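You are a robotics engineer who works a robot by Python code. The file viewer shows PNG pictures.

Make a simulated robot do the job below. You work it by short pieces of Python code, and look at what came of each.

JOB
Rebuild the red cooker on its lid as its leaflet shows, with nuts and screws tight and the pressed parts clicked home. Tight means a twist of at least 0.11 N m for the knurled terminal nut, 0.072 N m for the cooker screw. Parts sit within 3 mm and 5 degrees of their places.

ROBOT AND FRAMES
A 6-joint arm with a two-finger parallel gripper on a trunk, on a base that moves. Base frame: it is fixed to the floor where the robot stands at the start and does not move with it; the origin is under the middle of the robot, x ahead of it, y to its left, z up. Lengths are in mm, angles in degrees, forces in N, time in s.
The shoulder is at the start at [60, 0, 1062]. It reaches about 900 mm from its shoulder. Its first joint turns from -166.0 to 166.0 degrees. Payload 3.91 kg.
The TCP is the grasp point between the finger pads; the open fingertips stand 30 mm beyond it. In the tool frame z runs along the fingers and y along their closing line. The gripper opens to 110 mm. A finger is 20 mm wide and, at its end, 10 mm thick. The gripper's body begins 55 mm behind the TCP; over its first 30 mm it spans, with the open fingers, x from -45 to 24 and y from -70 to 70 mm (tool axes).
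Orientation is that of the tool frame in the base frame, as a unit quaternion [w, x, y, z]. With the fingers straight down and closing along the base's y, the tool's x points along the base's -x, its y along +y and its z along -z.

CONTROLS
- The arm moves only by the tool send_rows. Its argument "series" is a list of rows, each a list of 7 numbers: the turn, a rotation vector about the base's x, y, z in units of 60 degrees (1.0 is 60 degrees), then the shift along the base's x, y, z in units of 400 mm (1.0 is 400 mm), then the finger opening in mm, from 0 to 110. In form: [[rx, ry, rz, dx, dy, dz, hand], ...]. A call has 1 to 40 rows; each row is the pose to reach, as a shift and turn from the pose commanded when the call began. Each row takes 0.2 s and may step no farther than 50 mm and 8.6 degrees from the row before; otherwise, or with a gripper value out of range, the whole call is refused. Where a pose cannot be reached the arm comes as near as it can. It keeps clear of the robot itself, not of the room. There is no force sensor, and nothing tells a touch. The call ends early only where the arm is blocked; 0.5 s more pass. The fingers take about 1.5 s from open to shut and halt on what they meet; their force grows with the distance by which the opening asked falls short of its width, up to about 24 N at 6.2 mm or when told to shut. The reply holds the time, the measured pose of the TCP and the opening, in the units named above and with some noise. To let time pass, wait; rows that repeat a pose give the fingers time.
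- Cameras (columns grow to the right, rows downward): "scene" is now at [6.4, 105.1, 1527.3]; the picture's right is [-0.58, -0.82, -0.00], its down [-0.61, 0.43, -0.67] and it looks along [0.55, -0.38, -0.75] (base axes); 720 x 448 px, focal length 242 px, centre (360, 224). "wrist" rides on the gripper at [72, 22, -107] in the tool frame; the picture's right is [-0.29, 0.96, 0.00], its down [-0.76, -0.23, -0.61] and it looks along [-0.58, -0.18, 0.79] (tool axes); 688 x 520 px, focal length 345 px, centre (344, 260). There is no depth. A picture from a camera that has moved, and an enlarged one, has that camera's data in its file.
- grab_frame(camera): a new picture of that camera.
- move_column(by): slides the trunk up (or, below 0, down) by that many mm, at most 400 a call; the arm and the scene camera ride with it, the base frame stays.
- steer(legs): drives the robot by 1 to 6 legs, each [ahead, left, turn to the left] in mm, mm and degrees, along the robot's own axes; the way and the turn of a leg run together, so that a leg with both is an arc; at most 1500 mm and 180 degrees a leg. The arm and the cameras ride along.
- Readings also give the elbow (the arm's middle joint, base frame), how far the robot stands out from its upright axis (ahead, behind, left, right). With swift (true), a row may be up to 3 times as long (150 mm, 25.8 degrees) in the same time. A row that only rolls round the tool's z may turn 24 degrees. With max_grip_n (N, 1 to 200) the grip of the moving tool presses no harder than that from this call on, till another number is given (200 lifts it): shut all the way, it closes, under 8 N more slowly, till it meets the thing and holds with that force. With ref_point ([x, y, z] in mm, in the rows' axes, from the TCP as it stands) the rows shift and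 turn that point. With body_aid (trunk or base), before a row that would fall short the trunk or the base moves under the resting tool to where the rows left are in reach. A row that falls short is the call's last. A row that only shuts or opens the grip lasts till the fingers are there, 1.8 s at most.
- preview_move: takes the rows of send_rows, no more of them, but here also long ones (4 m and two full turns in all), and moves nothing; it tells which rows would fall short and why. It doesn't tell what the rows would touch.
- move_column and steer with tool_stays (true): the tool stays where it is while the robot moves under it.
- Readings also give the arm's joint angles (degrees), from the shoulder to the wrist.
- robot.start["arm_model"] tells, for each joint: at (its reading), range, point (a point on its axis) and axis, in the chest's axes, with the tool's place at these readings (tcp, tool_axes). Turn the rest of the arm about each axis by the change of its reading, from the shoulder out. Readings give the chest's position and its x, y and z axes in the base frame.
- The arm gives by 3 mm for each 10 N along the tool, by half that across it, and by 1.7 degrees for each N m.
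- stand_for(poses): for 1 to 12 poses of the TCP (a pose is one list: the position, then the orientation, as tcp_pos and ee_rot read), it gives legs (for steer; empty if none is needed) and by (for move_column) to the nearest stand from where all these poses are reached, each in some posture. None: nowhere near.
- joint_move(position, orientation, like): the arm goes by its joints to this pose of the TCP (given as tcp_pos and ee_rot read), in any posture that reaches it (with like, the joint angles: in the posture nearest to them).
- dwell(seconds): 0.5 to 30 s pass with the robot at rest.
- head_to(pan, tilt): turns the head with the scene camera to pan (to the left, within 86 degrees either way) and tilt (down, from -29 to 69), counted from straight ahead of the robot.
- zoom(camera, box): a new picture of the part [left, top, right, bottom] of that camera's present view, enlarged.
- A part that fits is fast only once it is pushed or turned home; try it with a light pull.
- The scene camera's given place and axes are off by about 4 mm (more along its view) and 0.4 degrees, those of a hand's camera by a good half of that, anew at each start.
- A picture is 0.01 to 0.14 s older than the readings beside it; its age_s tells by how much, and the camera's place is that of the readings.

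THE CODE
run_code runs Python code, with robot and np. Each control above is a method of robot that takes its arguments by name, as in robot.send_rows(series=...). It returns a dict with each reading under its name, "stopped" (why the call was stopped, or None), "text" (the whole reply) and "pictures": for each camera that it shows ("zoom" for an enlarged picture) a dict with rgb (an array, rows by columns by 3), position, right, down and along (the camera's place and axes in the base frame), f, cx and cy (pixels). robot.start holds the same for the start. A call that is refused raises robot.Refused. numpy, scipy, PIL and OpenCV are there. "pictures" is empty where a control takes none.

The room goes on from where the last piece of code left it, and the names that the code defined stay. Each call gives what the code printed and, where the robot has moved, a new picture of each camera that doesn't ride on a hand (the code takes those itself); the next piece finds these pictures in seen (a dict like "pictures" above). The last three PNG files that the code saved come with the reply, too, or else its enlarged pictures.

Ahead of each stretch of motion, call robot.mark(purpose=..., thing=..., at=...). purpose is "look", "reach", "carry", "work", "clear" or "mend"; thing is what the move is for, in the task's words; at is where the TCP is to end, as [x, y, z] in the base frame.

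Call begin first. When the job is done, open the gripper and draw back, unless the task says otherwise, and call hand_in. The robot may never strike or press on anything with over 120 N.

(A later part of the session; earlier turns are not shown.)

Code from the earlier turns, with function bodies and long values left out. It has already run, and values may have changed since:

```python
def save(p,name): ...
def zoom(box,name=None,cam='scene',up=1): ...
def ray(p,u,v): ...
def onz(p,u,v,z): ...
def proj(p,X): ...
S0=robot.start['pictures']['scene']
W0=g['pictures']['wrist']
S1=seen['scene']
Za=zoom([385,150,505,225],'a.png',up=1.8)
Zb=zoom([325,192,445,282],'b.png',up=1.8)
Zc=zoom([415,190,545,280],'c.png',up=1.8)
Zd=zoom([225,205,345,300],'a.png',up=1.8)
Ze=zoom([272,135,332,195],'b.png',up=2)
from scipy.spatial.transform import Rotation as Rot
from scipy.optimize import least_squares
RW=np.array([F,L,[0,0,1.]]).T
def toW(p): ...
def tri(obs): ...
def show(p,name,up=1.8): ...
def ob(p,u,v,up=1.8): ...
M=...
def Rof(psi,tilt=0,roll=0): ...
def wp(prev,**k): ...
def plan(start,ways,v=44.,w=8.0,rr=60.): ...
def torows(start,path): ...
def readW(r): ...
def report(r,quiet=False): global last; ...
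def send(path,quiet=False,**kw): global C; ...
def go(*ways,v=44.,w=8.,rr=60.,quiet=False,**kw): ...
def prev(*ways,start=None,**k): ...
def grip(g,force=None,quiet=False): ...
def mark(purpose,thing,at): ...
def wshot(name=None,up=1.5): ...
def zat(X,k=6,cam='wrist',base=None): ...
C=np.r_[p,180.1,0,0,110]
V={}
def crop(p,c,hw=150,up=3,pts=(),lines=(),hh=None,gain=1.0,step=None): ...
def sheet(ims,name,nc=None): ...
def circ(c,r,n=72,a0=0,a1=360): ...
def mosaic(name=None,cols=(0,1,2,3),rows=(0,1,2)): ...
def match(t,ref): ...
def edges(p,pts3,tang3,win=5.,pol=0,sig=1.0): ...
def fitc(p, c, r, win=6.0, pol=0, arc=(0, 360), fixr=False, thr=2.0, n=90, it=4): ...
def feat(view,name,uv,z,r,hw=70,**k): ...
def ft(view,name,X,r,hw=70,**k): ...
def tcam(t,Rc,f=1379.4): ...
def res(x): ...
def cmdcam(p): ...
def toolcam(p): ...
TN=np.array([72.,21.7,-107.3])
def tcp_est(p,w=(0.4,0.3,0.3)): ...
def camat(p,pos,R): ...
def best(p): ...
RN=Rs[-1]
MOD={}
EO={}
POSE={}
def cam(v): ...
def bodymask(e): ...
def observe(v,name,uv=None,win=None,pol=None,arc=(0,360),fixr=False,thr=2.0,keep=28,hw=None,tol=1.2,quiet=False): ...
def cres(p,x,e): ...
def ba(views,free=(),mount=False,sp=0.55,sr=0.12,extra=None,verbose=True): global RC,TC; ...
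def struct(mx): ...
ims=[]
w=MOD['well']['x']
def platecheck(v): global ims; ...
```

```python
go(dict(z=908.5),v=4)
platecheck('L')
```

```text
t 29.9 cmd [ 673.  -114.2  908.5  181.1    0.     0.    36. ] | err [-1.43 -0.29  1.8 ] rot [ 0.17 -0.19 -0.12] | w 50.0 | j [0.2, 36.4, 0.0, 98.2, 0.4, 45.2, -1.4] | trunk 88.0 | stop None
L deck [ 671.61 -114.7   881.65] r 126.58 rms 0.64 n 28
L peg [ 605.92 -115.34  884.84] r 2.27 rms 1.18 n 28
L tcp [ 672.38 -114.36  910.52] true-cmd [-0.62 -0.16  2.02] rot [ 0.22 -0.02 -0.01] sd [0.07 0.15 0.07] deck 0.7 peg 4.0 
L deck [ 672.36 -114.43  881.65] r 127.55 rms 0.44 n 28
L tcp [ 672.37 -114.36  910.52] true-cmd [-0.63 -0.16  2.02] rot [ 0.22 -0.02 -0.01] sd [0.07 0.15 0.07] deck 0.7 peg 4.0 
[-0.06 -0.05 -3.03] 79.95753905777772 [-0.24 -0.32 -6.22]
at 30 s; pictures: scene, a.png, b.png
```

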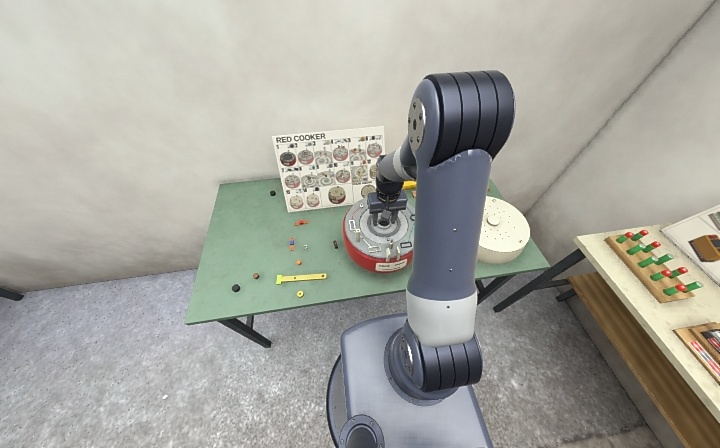

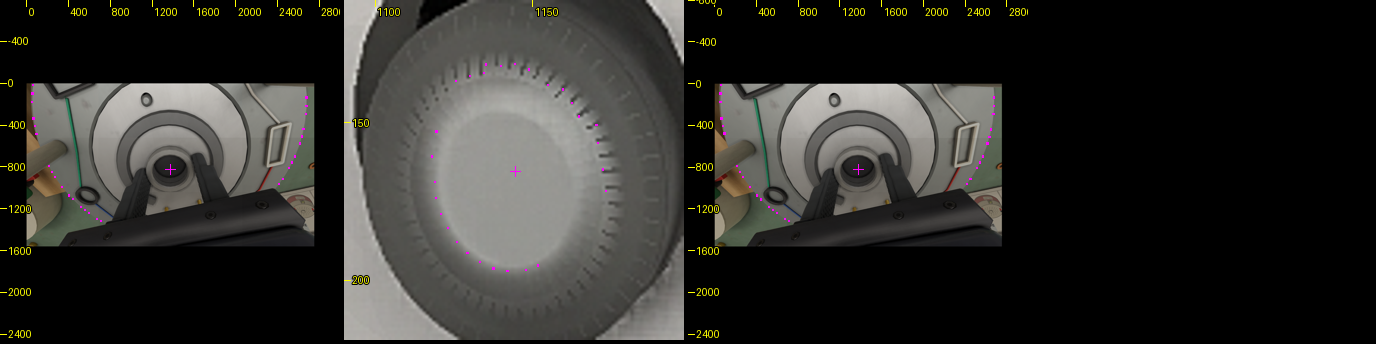

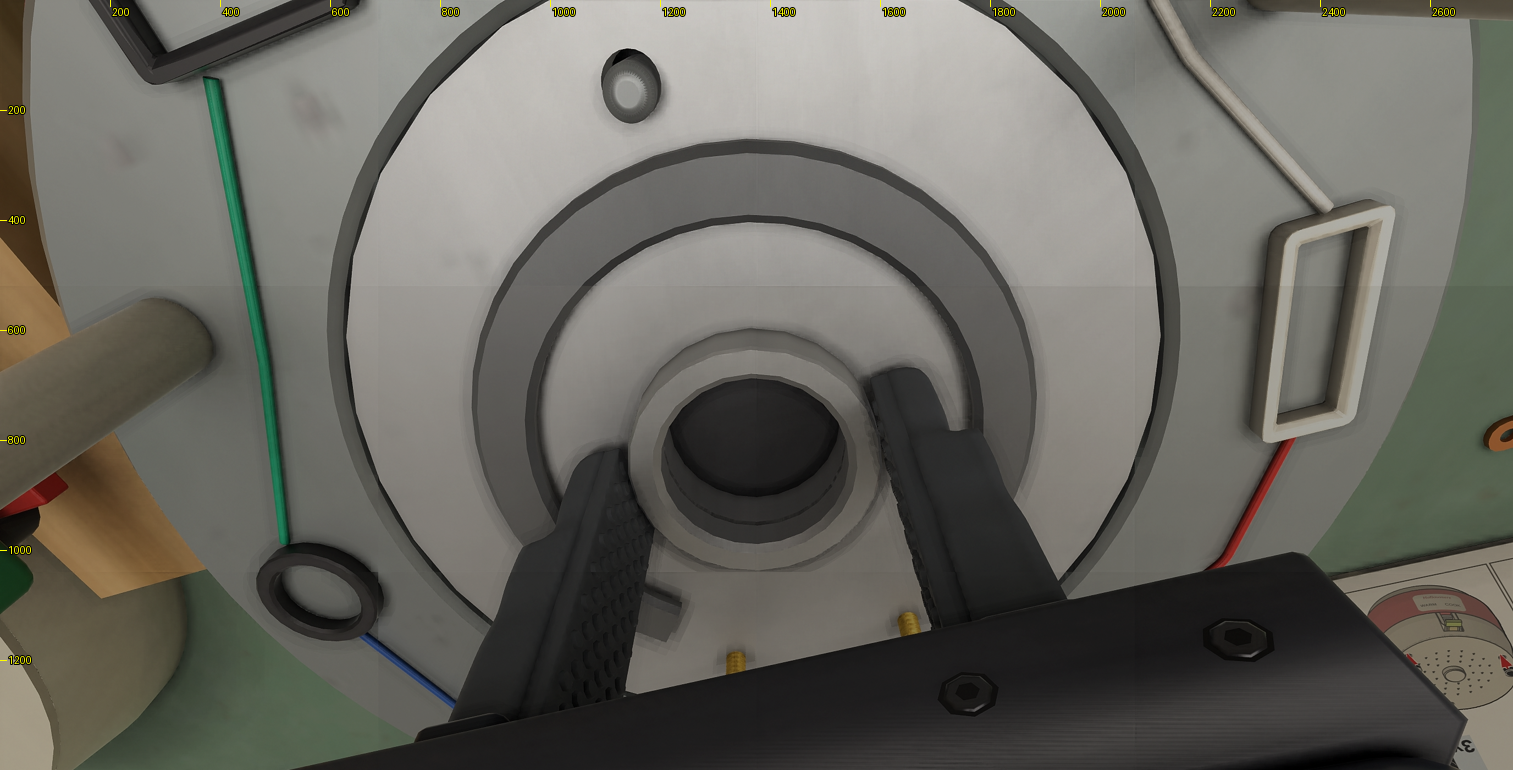

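```python
mark('clear','heating plate',[690,-130,1000])
send([wp(C,g=62,z=910)])
go(dict(z=960,v=25,r=25),dict(f=700,l=-135,z=1000,psi=186,g=50))
m=mosaic('M')
crop(m,(1376,700),hw=1376,hh=700,up=0.55).save('b.png')
```

```text
t 30.5 cmd [ 673.  -114.2  910.   181.1    0.     0.    62. ] | err [-1.06 -0.78  0.4 ] rot [ 0.14 -0.08 -0.12] | w 62.0 | j [0.1, 36.3, 0.0, 98.2, 0.3, 45.3, -1.3] | trunk 88.0 | stop None
t 31.9 cmd [ 700. -135. 1000.  186.    0.    0.   50.] | err [1.06 1.64 0.5 ] rot [ 0.19  0.17 -0.2 ] | w 50.5 | j [2.8, 30.4, 0.0, 88.0, 0.3, 61.7, -8.4] | trunk 88.0 | stop None
at 32 s; pictures: scene, b.png
```

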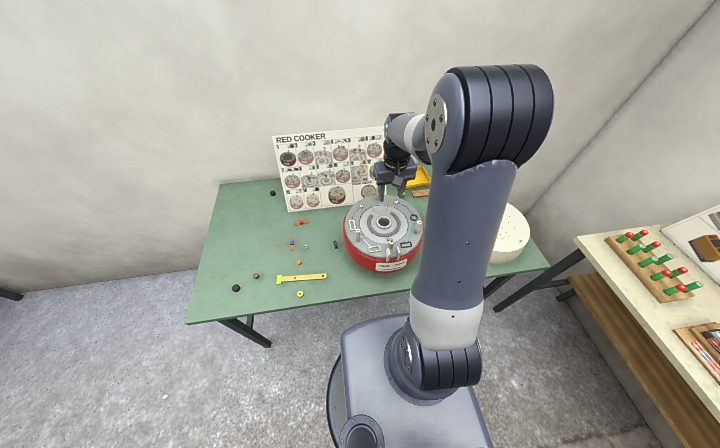

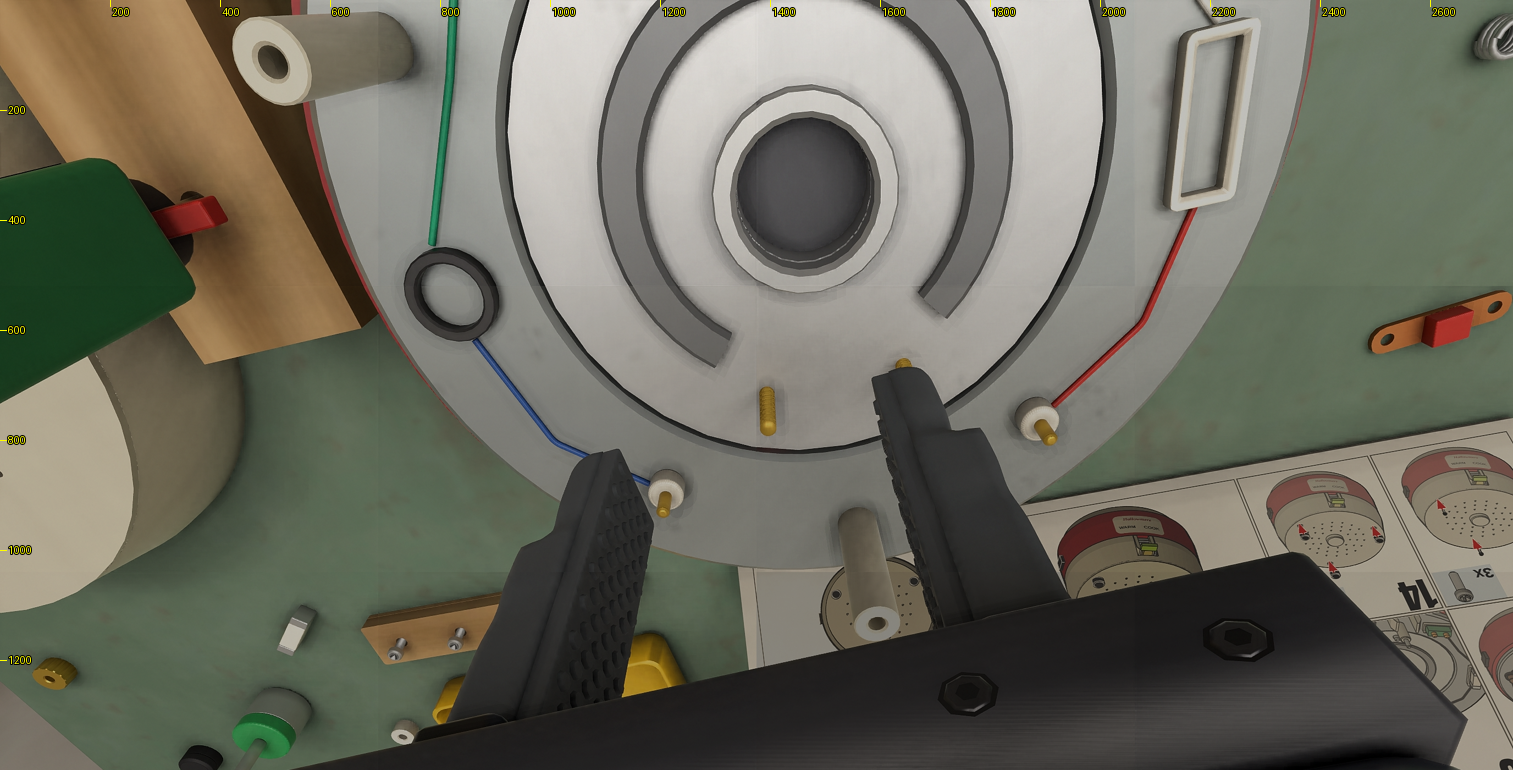

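```python
ims=[]
observe('M','postR',win=14);observe('M','postB',win=10);observe('M','deck',pol=-1,win=8,tol=3);observe('M','well',win=8,tol=3)
ba('M')
ims=[]
observe('M','deck',pol=-1,win=4,tol=3);observe('M','well',win=4,tol=3)
MOD['boss']=dict(x=[672.2,-114.4,888.6,20.0],pol=1,win=8,sig=0.5)
for v in 'ML': observe(v,'boss',tol=2)
ba('ABGHILM',free=list(MOD),extra=struct,mount=True)
sheet(ims,'a.png',4)
# head camera correction by PnP
K=[(M['postL'][1],MOD['postL']['x'][:3]+[0,0,0.7]),(M['postR'][1],MOD['postR']['x'][:3]+[0,0,0.7]),(M['pivot'][1],MOD['pivot']['x'][:3]),(M['peg'][1],MOD['peg']['x'][:3]),
   (M['platehole'][1],[817,338.4,752.5]),(M['boss'][1],[751,339.7,762.5])]
for n,(v,uv) in dict(redL=('M',(2718,557)),redR=('M',(2522,617)),screw3=('M',(718,1191)),screw2=('M',(827,1172))).items(): print(n,onz(cam(v),*uv,744 if 'red' in n else 762))
def corr(p,x):
    q=dict(p); Rr=Rot.from_rotvec(np.radians(x[3:6])).as_matrix()
    q['position']=p['position']+x[:3]
    for k in('right','down','along'): q[k]=Rr@p[k]
    return q
def res(x): return np.r_[np.ravel([(proj(corr(o[0],x),X)-np.array(o[1:]))/0.7 for o,X in K]),x[:3]/5,x[3:]/0.4]
s=least_squares(res,np.zeros(6)); SX=s.x; print(SX,s.fun)
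def sp(Z,u,v,z,up=1.8): return onz(corr(toW(Z),SX),u/up,v/up,z)
PP=dict(bead1=sp(Za,568,294,752),bead2=sp(Za,798,160,752),therm=sp(Za,778,298,770),foot3=sp(Za,921,255,754),nut2=sp(Za,1107,411,752),fuse=sp(Za,702,456,752),block=sp(Za,191,490,756),
 screw1=sp(Za,351,444,762),screw2=sp(Za,448,433,762),screw3=sp(Za,542,421,762),knob=sp(Zc,766,268,825),
 redL=sp(Zd,739,162,744),redR=sp(Zd,836,140,744),blueF=sp(Zd,706,282,744),blueN=sp(Zd,707,371,744),spring=sp(Zd,822,353,752),orange=sp(Zd,764,481,754),brown=sp(Zd,400,595,755),foot1=sp(Zd,227,700,753),
 nut1=sp(Zd,776,752,752),lever1=sp(Zd,731,619,749),lever2=sp(Zd,969,601,749),switch=sp(Zb,202,459,759),foot2=sp(Ze,280,850,753,2),drv=sp(Za,756,589,964),hand=sp(Zc,503,376,915))
for k,x in PP.items(): print(k,x)
print('bench leg',onz(toW(W0),143,102,0),'table leg',onz(toW(W0),189,112,0))
```

```text
M postR [ 619.22 -211.55  936.54] r 2.67 rms 0.04 n 28
M postB [ 782.24 -113.02  936.55] r 2.65 rms 0.03 n 28
M deck [ 672.34 -115.43  881.65] r 127.74 rms 0.26 n 28
M well [ 672.33 -115.35  881.65] r 82.61 rms 0.34 n 28
M tcp [ 699.95 -133.92 1000.13] true-cmd [-0.05  1.08  0.13] rot [ 0.26  0.1  -0.39] sd [0.14 0.12 0.06] postR 0.1 postB 0.2 deck 0.4 well 0.2 
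M deck [ 672.3  -114.4   881.65] r 127.54 rms 0.36 n 28
M well [ 672.28 -114.41  881.65] r 82.49 rms 0.08 n 28
M boss [ 671.71 -114.27  888.6 ] r 19.98 rms 0.38 n 28
L boss [ 672.21 -114.41  888.6 ] r 20.03 rms 0.44 n 28
A tcp [ 600.09 -189.86 1086.16] true-cmd [0.09 0.14 1.16] rot [-0.1   0.15  0.15] sd [0.4  0.41 0.41] postR 0.1 postL 0.1 postB 0.1 peg 0.9 pivot 0.4 well 0.2 deck 0.3 
B tcp [ 680.33 -120.22 1020.08] true-cmd [ 0.33 -0.22  0.08] rot [-0.09  0.11  0.15] sd [0.46 0.45 0.26] postB 0.1 peg 0.6 pivot 0.5 well 0.2 deck 0.4 
G tcp [ 671.3  -116.65  985.44] true-cmd [-0.2  -1.35  0.44] rot [ 0.12 -0.07 -0.  ] sd [0.3  0.32 0.25] postR 0.1 deck 0.3 
H tcp [ 670.88 -116.12  931.27] true-cmd [-0.92 -1.12 -0.73] rot [ 0.09 -0.08  0.04] sd [0.26 0.29 0.27] postR 0.2 peg 0.5 deck 0.5 
I tcp [ 672.39 -112.66  926.78] true-cmd [-0.51  0.44 -0.72] rot [-0.   -0.01  0.05] sd [0.26 0.29 0.28] postR 0.4 deck 0.5 peg 2.6 
L tcp [ 672.2  -114.49  910.28] true-cmd [-0.8  -0.29  1.78] rot [ 0.2  -0.07 -0.01] sd [0.26 0.28 0.32] deck 0.6 peg 2.4 boss 0.4 
M tcp [ 699.95 -134.06 1000.08] true-cmd [-0.05  0.94  0.08] rot [ 0.22  0.09 -0.36] sd [0.28 0.3  0.24] postR 0.1 postB 0.2 deck 0.3 well 0.2 boss 0.3 
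postR [ 618.71 -210.43  936.17    2.66] [0.44 0.43 0.85 0.01]
postL [615.78 -20.04 936.17   2.66] [0.56 0.55 0.85 0.02]
postB [ 782.08 -112.71  936.17    2.65] [0.51 0.53 0.85 0.02]
peg [ 606.02 -115.33  884.3     2.12] [0.4  0.41 0.96 0.02]
pivot [ 576.08 -115.85  927.4     1.9 ] [0.45 0.47 0.88 0.04]
well [ 672.18 -114.38  881.14   82.66] [0.36 0.36 0.96 0.25]
deck [ 672.17 -114.38  881.14  127.8 ] [0.37 0.36 0.96 0.39]
boss [ 671.4  -114.29  889.29   19.91] [0.38 0.36 0.98 0.07]
mount [  72.08   21.81 -108.71] [-0.1  -0.01  0.02] [0.43 0.42 0.69 0.06 0.07 0.19]
redL [812.95 206.61 744.  ]
redR [820.13 160.46 744.  ]
screw3 [ 904.75 -403.77  762.  ]
screw2 [ 903.99 -363.37  762.  ]
[-5.26  2.2  11.78  0.11 -0.05 -0.08] [-0.51 -0.52  0.4  -0.38 -0.14  0.94  0.45 -0.13  0.26  0.96 -0.48 -0.89 -1.05  0.44  2.36  0.27 -0.13 -0.2 ]
bead1 [ 985.11 -441.86  752.  ]
bead2 [1054.12 -572.65  752.  ]
therm [ 952.37 -517.52  770.  ]
foot3 [ 984.9  -600.55  754.  ]
nut2 [ 886.15 -640.27  752.  ]
fuse [ 885.42 -465.02  752.  ]
block [ 893.09 -252.03  756.  ]
screw1 [ 903.26 -320.2   762.  ]
screw2 [ 903.63 -360.98  762.  ]
screw3 [ 904.73 -400.99  762.  ]
knob [ 668.14 -525.79  825.  ]
redL [812.89 207.08 744.  ]
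redR [819.52 161.28 744.  ]
blueF [746.6 220.9 744. ]
blueN [699.24 219.28 744.  ]
spring [696.39 167.4  752.  ]
orange [635.6  191.73 754.  ]
brown [603.84 337.53 755.  ]
foot1 [568.9  400.99 753.  ]
nut1 [517.74 186.5  752.  ]
lever1 [577.29 205.51 749.  ]
lever2 [571.57 109.39 749.  ]
switch [691.06  55.99 759.  ]
foot2 [998.09 309.23 753.  ]
drv [ 649.52 -327.54  964.  ]
hand [ 578.6  -344.58  915.  ]
bench leg [ 474.94 -991.5     0.  ] table leg [ 480.69 -843.22    0.  ]
at 32 s; pictures: a.png
```

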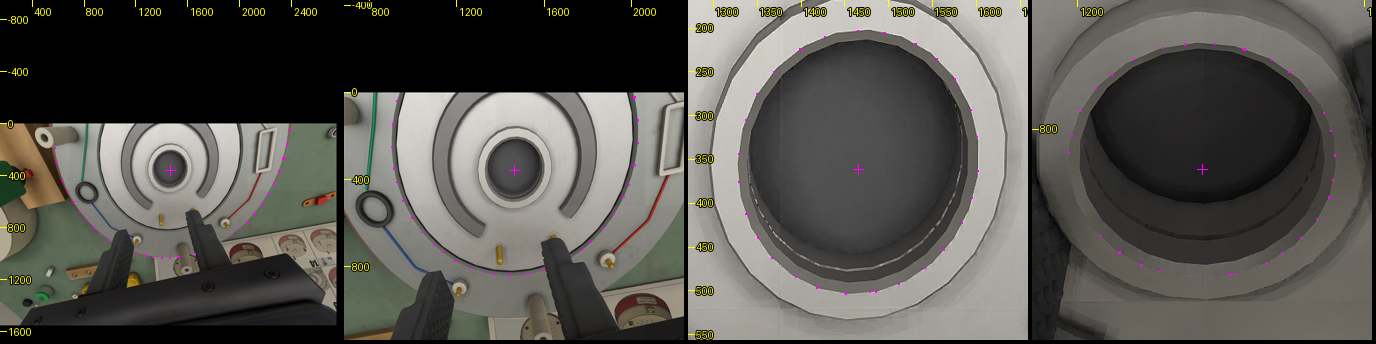

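```python
EO.pop(('L','boss')); MOD['boss']['x']=np.array([671.8,-114.3,888.2,20.0])
S=corr(toW(S1),SX)
for n,(u,v,z) in dict(edgeL=(186,321,742),edgeR=(549,266,742),backL=(220,184,742),backR=(477,157,742),wallfloor=(100,283,0),wallfloor2=(185,272,0),plat=(380,316,880),plat2=(341,337,880),plat800=(380,316,800),leafTL=(272,136,1000),leafBL=(288,212,742),bench=(575,236,850),benchleg=(497,309,0),tleg=(268,345,0)).items(): print(n,onz(S,u,v,z))
print('bench leg',onz(toW(W0),182,127,0),'table leg',onz(toW(W0),241,143,0))
print('leaflet TL',tri([(S,272.5,136),(corr(toW(S0),SX),296,131)]),'TR',tri([(S,384,126.3),(corr(toW(S0),SX),385.8,124.5)]))
print(RW.T@np.array([129.8,-192.7,0]))
zoom([100,230,260,330],'a.png',up=1.5);zoom([320,290,500,420],'b.png',up=1.5)
```

```text
edgeL [483.13 541.92 742.  ]
edgeR [ 498.92 -693.42  742.  ]
backL [1094.32  556.24  742.  ]
backR [1109.23 -692.96  742.  ]
wallfloor [1075.1  1662.41    0.  ]
wallfloor2 [1078.65 1122.2     0.  ]
plat [377.58 -46.47 880.  ]
plat2 [341.41  59.03 880.  ]
plat800 [398.17 -55.65 800.  ]
leafTL [1037.31  242.28 1000.  ]
leafBL [882.41 240.53 742.  ]
bench [ 549.46 -746.47  850.  ]
benchleg [ 543.74 -877.24    0.  ]
tleg [535.4  520.29   0.  ]
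bench leg [ 536.11 -871.85    0.  ] table leg [ 556.71 -669.69    0.  ]
leaflet TL (array([1029.32,  238.56, 1005.08]), array([0.15, 0.15])) TR (array([1035.76, -179.13, 1002.64]), array([0.28, 0.28]))
[ 203.14 -112.77    0.  ]
at 32 s; pictures: a.png, b.png
```

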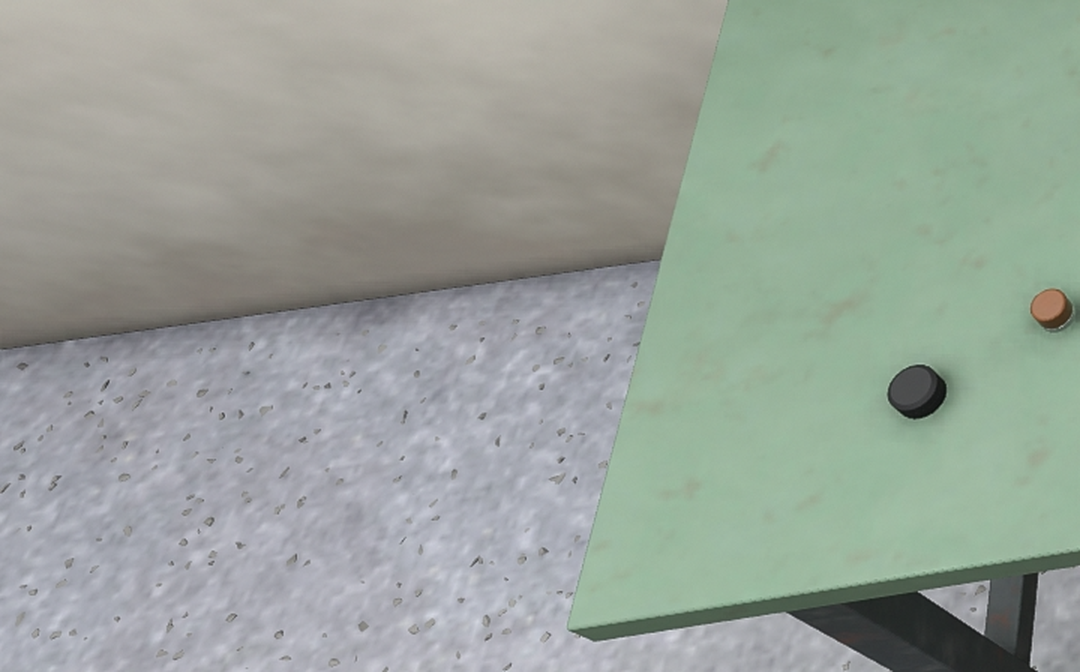

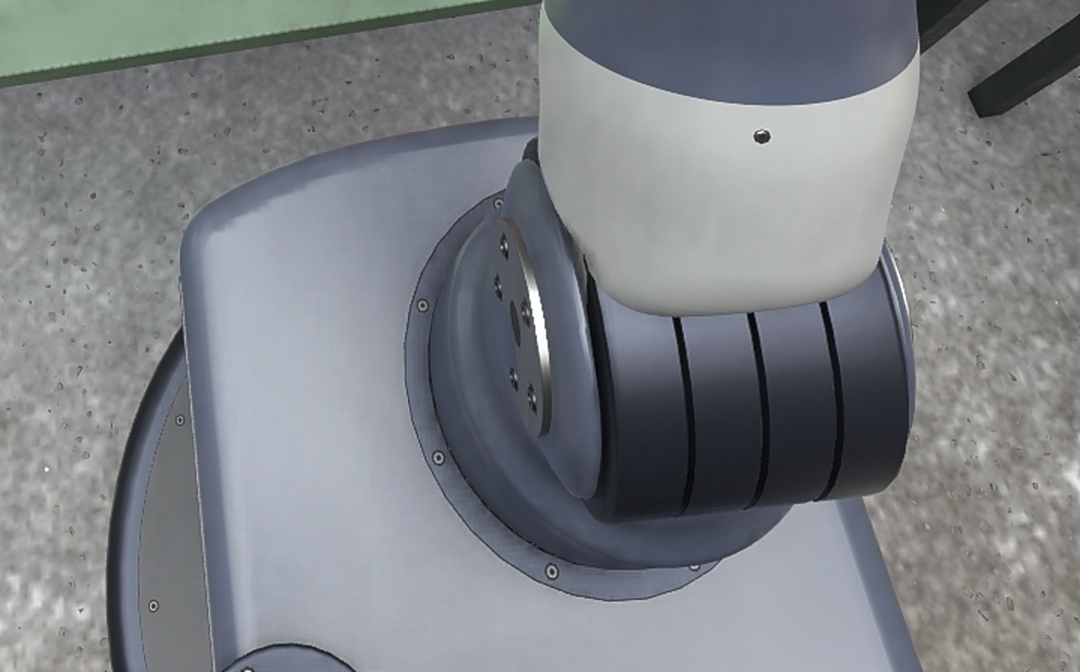

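```python
def drive(a,l,turn=0.,**kw):
    global C,BASE
    r=robot.steer(legs=[[float(a),float(l),float(turn)]],**kw)
    b=r['robot x, y, heading']; nb=np.r_[RW.T@np.array([b[0],b[1],0])][:2]; dh=b[2]-BASE[2]
    if not kw.get('tool_stays'):
        c,s=np.cos(np.radians(dh)),np.sin(np.radians(dh)); e=C[:2]-BASE[:2]
        C=C.copy(); C[:2]=nb+np.array([c*e[0]-s*e[1],s*e[0]+c*e[1]]); C[3]+=dh
    BASE=np.r_[nb,b[2]]; report(r); print('base',BASE,r['stopped']); return r
BASE=np.array([203.14,-112.77,-27.0])
mark('reach','first white bead',[985,-442,774])
r=drive(95,-162)
print(r['text'])
prev(dict(f=975,l=-440,z=880,psi=180,g=30),dict(f=985,l=-442,z=774))
for t in (20,25):
    prev(dict(f=1020,l=-570,z=850,psi=175,tilt=-t,g=30),dict(f=1054-27*np.sin(np.radians(t)),l=-573,z=774))
print(Rof(180,-20))
```

```text
t 33.7 cmd [ 794.04 -300.57 1000.    186.5     0.      0.     50.  ] | err [0.57 3.87 1.1 ] rot [ 0.33  0.1  -0.23] | w 50.5 | j [2.8, 30.4, 0.0, 88.0, 0.3, 61.7, -8.9] | trunk 88.0 | stop None
base [ 297.   -282.67  -26.5 ] None
time: 33.7
tcp_pos: [573.3, -625.1, 1001.1]
ee_rot: [0.0, 0.18, 0.984, 0.003]
gripper_width: 50.5
joint angles: [2.8, 30.4, 0.0, 88.0, 0.3, 61.7, -8.9]
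elbow: [329.2, -489.8, 1386.6]
trunk travel left (down, up): [-502.0, 88.0]
robot x, y, heading: [136.3, -386.7, -26.5]
stands out: [546.0, 296.0, 296.0, 296.0]
chest position: [137.2, -384.2, 1062.0]
chest axes: [[0.8933, -0.4494, -0.0008], [0.4494, 0.8933, -0.0004], [0.0008, 0.0, 1.0]]
head pan, tilt: [-8.1, 54.0]
10 rows: every row is in reach
12 rows: every row is in reach
12 rows: every row is in reach
[[-0.94  0.    0.34]
 [ 0.    1.   -0.  ]
 [-0.34  0.   -0.94]]
at 34 s; pictures: scene
```

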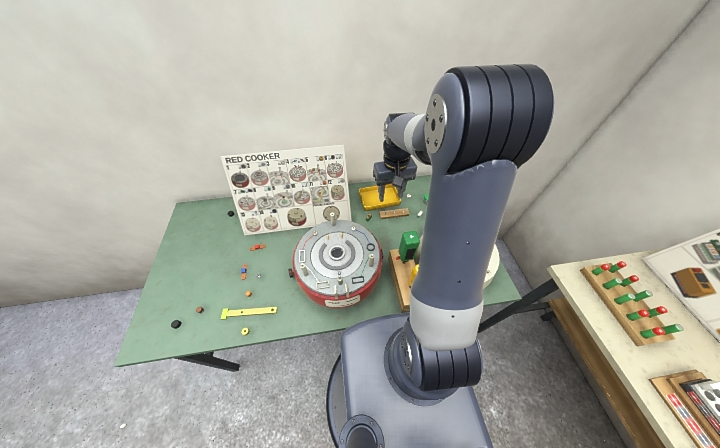

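```python
m=mosaic('N')
R=Rof(*C[3:6]); print(m['position']-R@TN-C[:3], np.degrees(Rot.from_matrix(np.stack([m['right'],m['down'],m['along']],1)@RN.T@R.T).as_rotvec()))
crop(m,(1376,700),hw=1376,hh=700,up=0.55).save('b.png')
S2=seen['scene']
T2=[toW(zoom([u,v,u+120,v+75])) for v in (185,250,290) for u in (160,270,350)]
```

```text
[-0.53  1.92  0.4 ] [ 0.13  0.17 -0.26]
at 34 s; pictures: b.png
```

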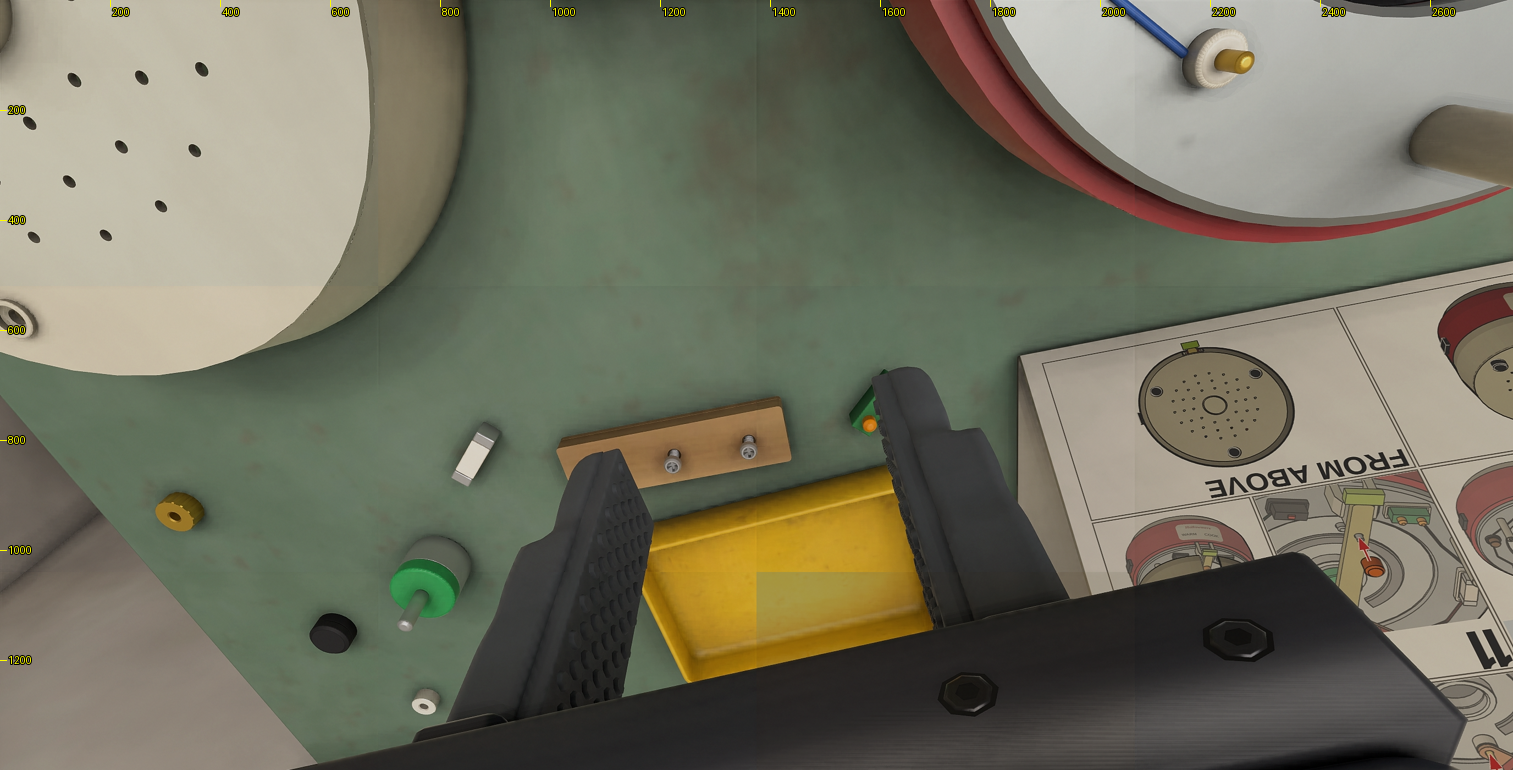

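```python
C=C+np.array([0,1.8,0,0,0,0,0]); V['N']['C']=C.copy()
for n,uv in dict(trayFR=(499,328),trayBR=(405,172),trayFL=(142,394)).items(): print(n,sp(Za,*uv,767))
go(dict(f=950,l=-425,z=900,psi=182,g=38,r=50),dict(f=982,l=-442,z=830,psi=180,g=34,v=30))
m=mosaic('O')
crop(m,(1376,700),hw=1376,hh=700,up=0.55).save('b.png')
```

```text
trayFR [ 954.57 -397.61  767.  ]
trayBR [1054.81 -387.02  767.  ]
trayFL [ 938.12 -241.03  767.  ]
t 36.3 cmd [ 982. -442.  830.  180.    0.    0.   34.] | err [ 2.67 -1.73 -1.9 ] rot [ 0.33  0.08 -0.29] | w 35.1 | j [14.9, 75.7, 0.0, 35.1, 0.3, 69.4, -14.5] | trunk 88.0 | stop None
at 36 s; pictures: scene, b.png
```

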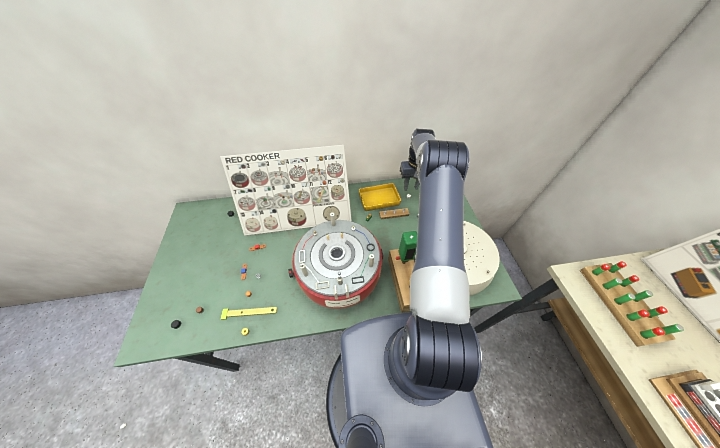

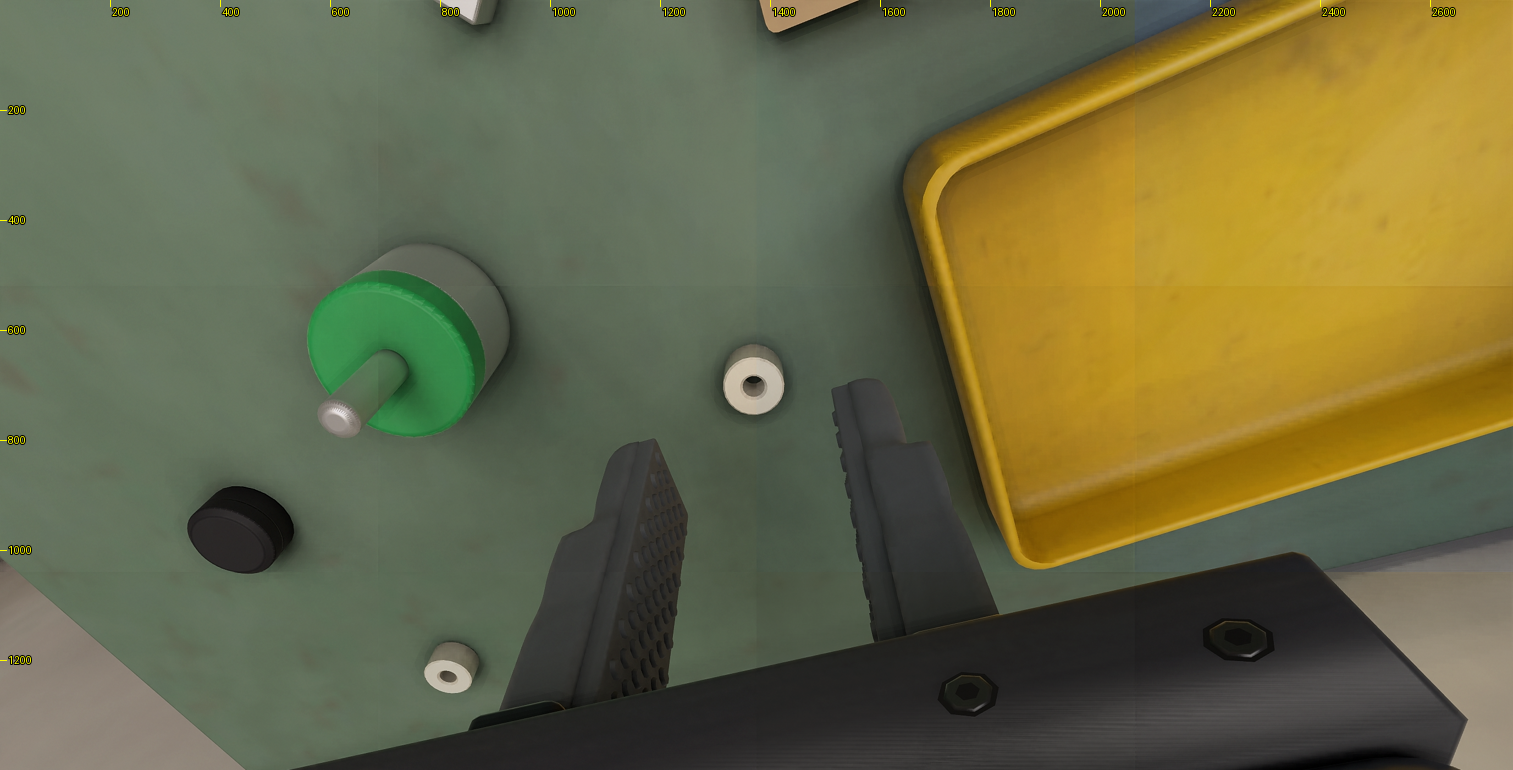

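```python
def fo(v,uv,z,r,**k):
    p=cam(v); c=onz(p,uv[0],uv[1],z); c,r2,rms,e=fitc(p,c,r,**k); q=proj(p,c)
    print(v,c,'r %.2f rms %.2f'%(r2,rms)); Q=proj(p,circ(c,r2)); hw=int(np.ptp(Q,axis=0).max()/2*1.5+25)
    ims.append(crop(p,c,hw=hw,up=170/hw,pts=[c],lines=[(circ(c,r2,36),0)],step=50)); return (p,q[0],q[1])
ims=[]
o=[fo('O',(1371,701),752,8.3,pol=-1),fo('M',(733,1338),752,8.3,pol=-1),fo('A',(26,672),752,8.3,pol=-1)]
print(tri(o))
o=[fo('O',(815,1229),752,8.3,pol=-1),fo('N',(771,1283),752,8.3,pol=-1)]
print(tri(o))
ims.append(crop(cam('O'),(1371,690),85,2))
sheet(ims,'a.png',4)
```

```text
O [ 988.49 -444.7   752.  ] r 7.91 rms 0.34
M [ 987.2  -444.37  752.  ] r 7.86 rms 0.37
A [ 986.83 -444.64  752.  ] r 7.95 rms 0.01
(array([ 988.59, -445.23,  750.69]), array([0.57, 0.29, 0.35]))
O [1058.3  -576.23  752.  ] r 7.94 rms 0.36
N [1059.27 -577.29  752.  ] r 7.96 rms 0.07
(array([1056.45, -574.56,  754.66]), array([0.42, 0.42]))
at 36 s; pictures: a.png
```

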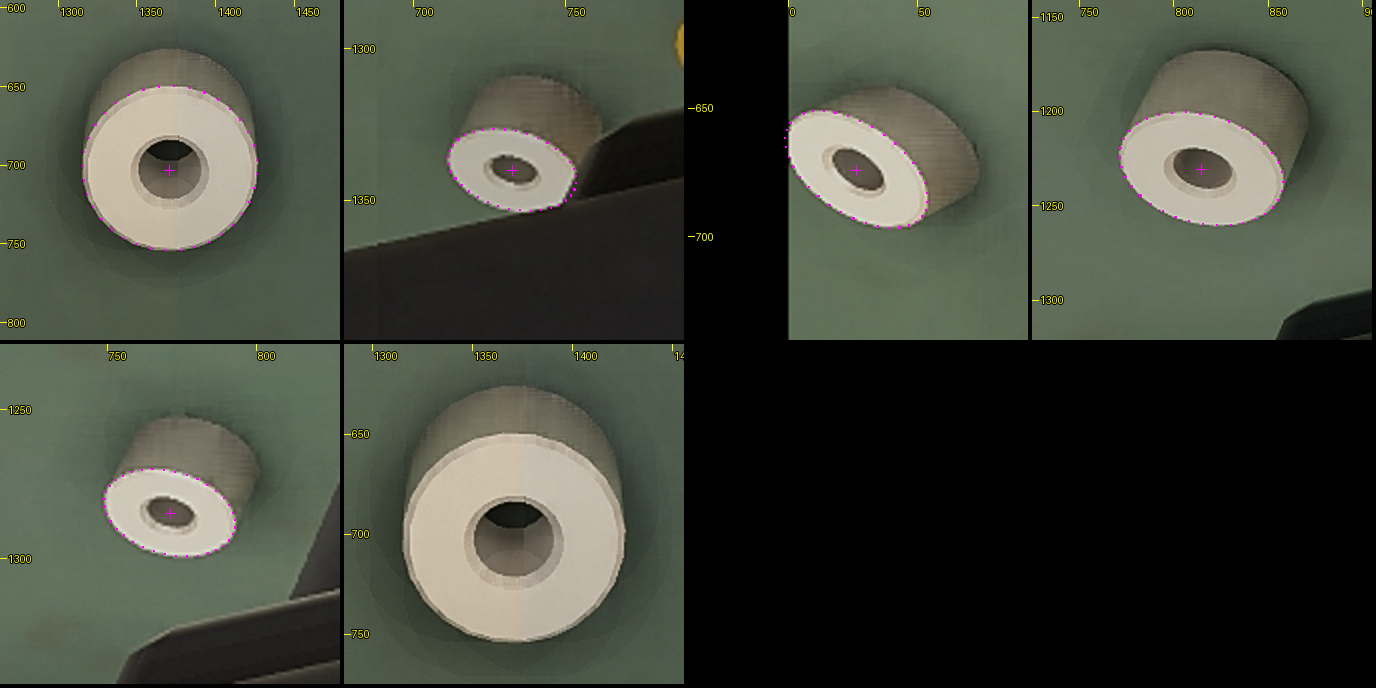

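```python
p=cam('O'); print(p['tcp']-C[:3])
b=onz(p,*proj(p,[988.49,-444.7,752]),750.8); print(b)
t=C[:3]+(b-p['tcp']); 
go(dict(f=t[0],l=t[1],z=800,r=15,g=30),dict(z=774.5,g=28,v=12),v=20)
m=mosaic('P',cols=(1,2),rows=(1,))
def inhand(m,z,r,uv=None,**k):
    q=toolcam(m); c=onz(q,*uv,z) if uv is not None else np.array([0,0,z])
    c,r2,rms,e=fitc(q,c,r,**k); print('tool(x,-y,-z)',c,'r %.2f rms %.2f'%(r2,rms)); 
    Q=proj(q,circ(c,r2)); hw=int(np.ptp(Q,axis=0).max()/2*1.5+25)
    ims.append(crop(q,c,hw=hw,up=170/hw,pts=[c],lines=[(circ(c,r2,36),0)],step=50)); return c,r2
ims=[]
inhand(m,-23.5,8,win=20,pol=-1)
sheet(ims,'a.png',4)
crop(m,(1376,800),hw=400,hh=280,up=1.6).save('b.png')
```

```text
[ 0.73 -0.78 -1.08]
[ 989.   -444.86  750.8 ]
t 38.1 cmd [ 988.27 -444.07  774.5   180.      0.      0.     28.  ] | err [ 0.74  0.87 -1.8 ] rot [ 0.37  0.44 -0.29] | w 28.6 | j [14.8, 82.7, 0.0, 30.2, 0.2, 67.4, -14.3] | trunk 88.0 | stop None
tool(x,-y,-z) [ -1.16   1.69 -23.5 ] r 8.00 rms 0.28
at 38 s; pictures: scene, a.png, b.png
```

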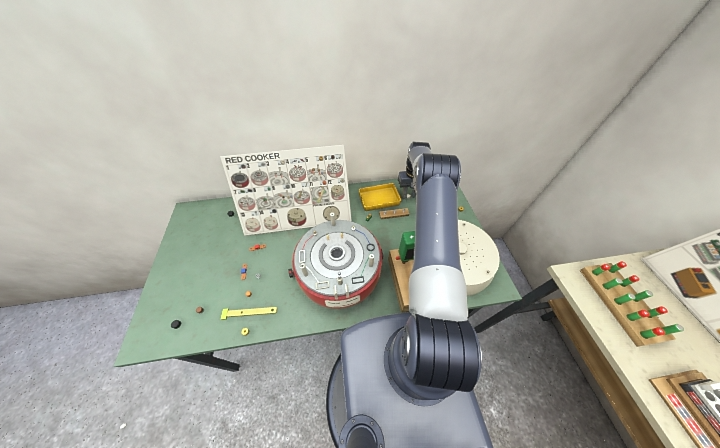

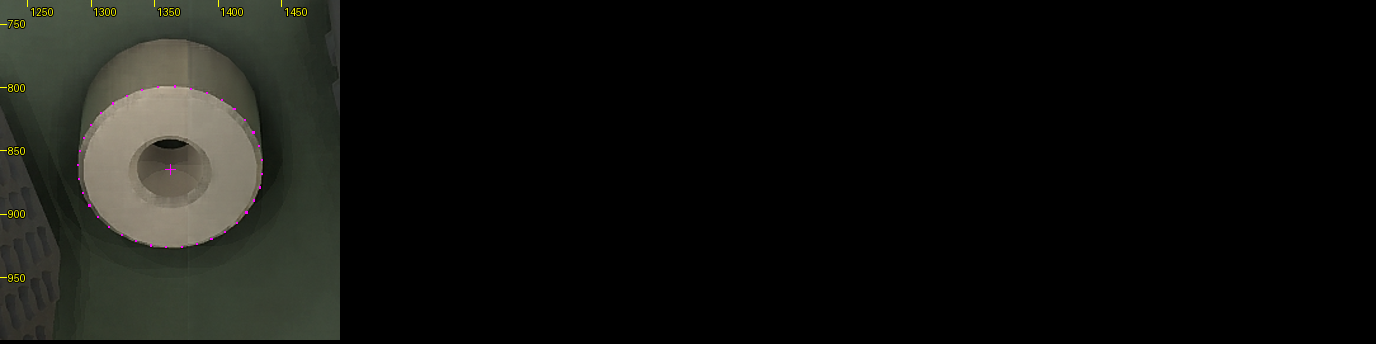

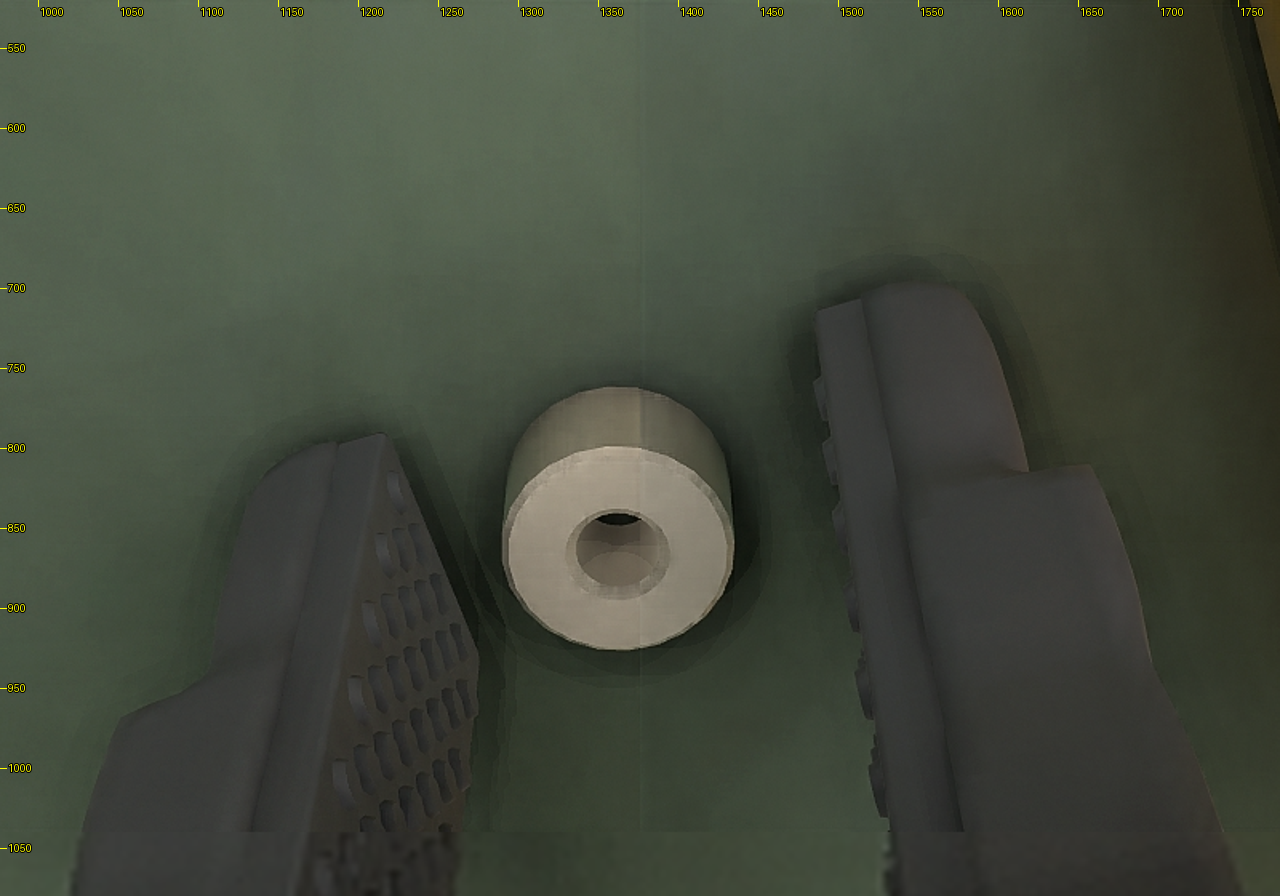

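```python
a=wp(C,d=[1.0,-1.2,-0.5],g=24)
send([a,wp(a,g=6)])
m=mosaic('Q',cols=(1,2),rows=(1,))
ims=[]
inhand(m,-23,8,win=20,pol=-1);inhand(m,-22.5,3.6,win=4);inhand(m,-23,2.9,win=3)
sheet(ims,'a.png',4)
crop(m,(1376,800),hw=400,hh=280,up=1.6).save('b.png')
```

```text
t 38.8 cmd [ 989.27 -445.27  774.    180.      0.      0.      6.  ] | err [-0.47  0.27 -1.1 ] rot [ 0.2   0.16 -0.29] | w 14.7 | j [14.9, 82.9, 0.0, 29.9, 0.2, 67.4, -14.5] | trunk 88.0 | stop None
tool(x,-y,-z) [ -0.08  -0.09 -23.  ] r 7.95 rms 0.54
tool(x,-y,-z) [ -0.09  -0.07 -22.5 ] r 3.57 rms 0.31
tool(x,-y,-z) [  0.01  -0.13 -23.  ] r 2.86 rms 0.36
at 39 s; pictures: scene, a.png, b.png
```

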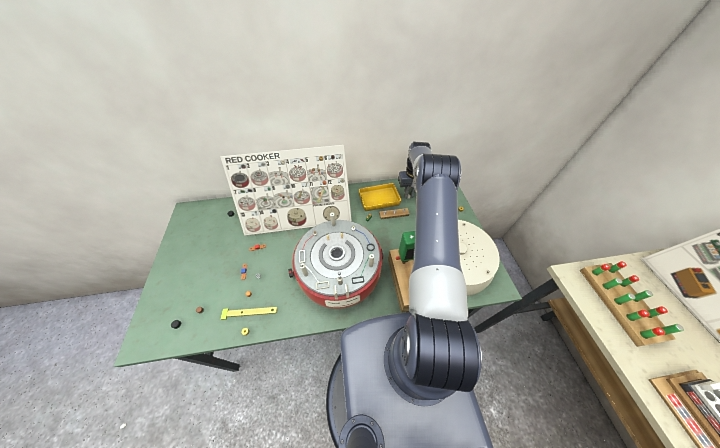

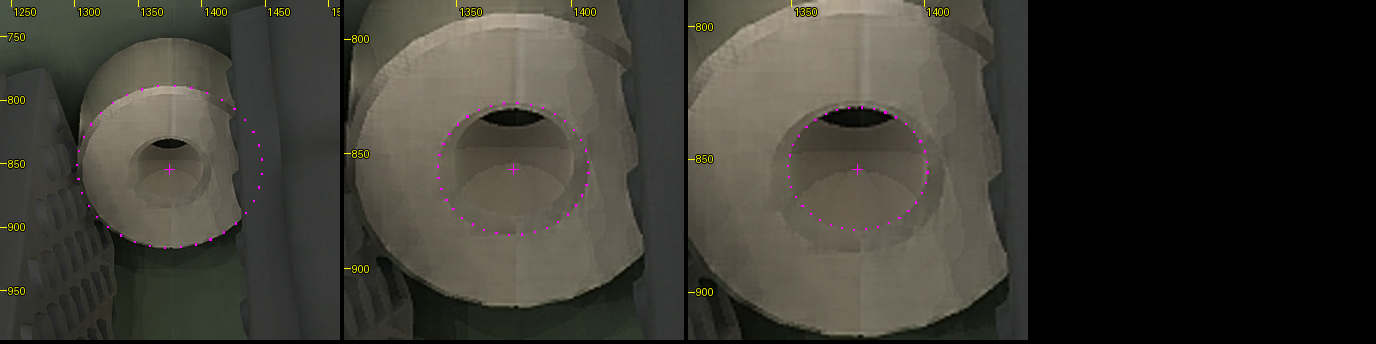

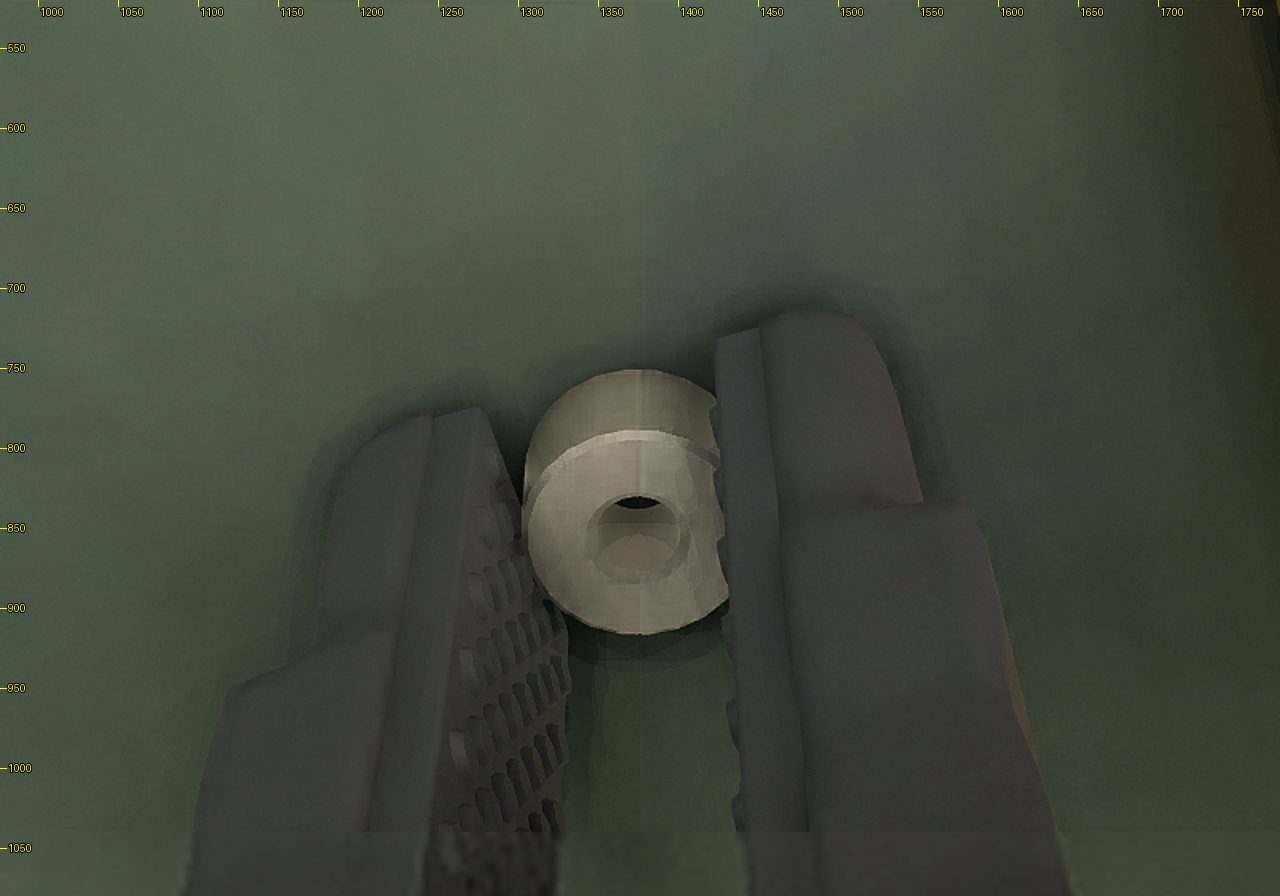

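```python
mark('carry','first white bead',[727,-91,911])
go(dict(z=850,v=28,r=40),dict(f=850,l=-300,z=1010,r=100),dict(f=727,l=-91.5,z=1000,r=30),dict(z=962,v=22))
m=mosaic('R')
crop(m,(1376,700),hw=1376,hh=700,up=0.55).save('b.png')
crop(m,(1376,700),hw=250,hh=250,up=2.4).save('a.png')
```

```text
t 42.7 cmd [727.  -91.5 962.  180.    0.    0.    6. ] | err [-0.88  3.23 -3.5 ] rot [ 0.22  0.05 -0.29] | w 14.7 | j [-26.8, 31.3, 0.0, 95.0, 0.3, 53.7, 27.2] | trunk 88.0 | stop None
at 43 s; pictures: scene, b.png, a.png
```

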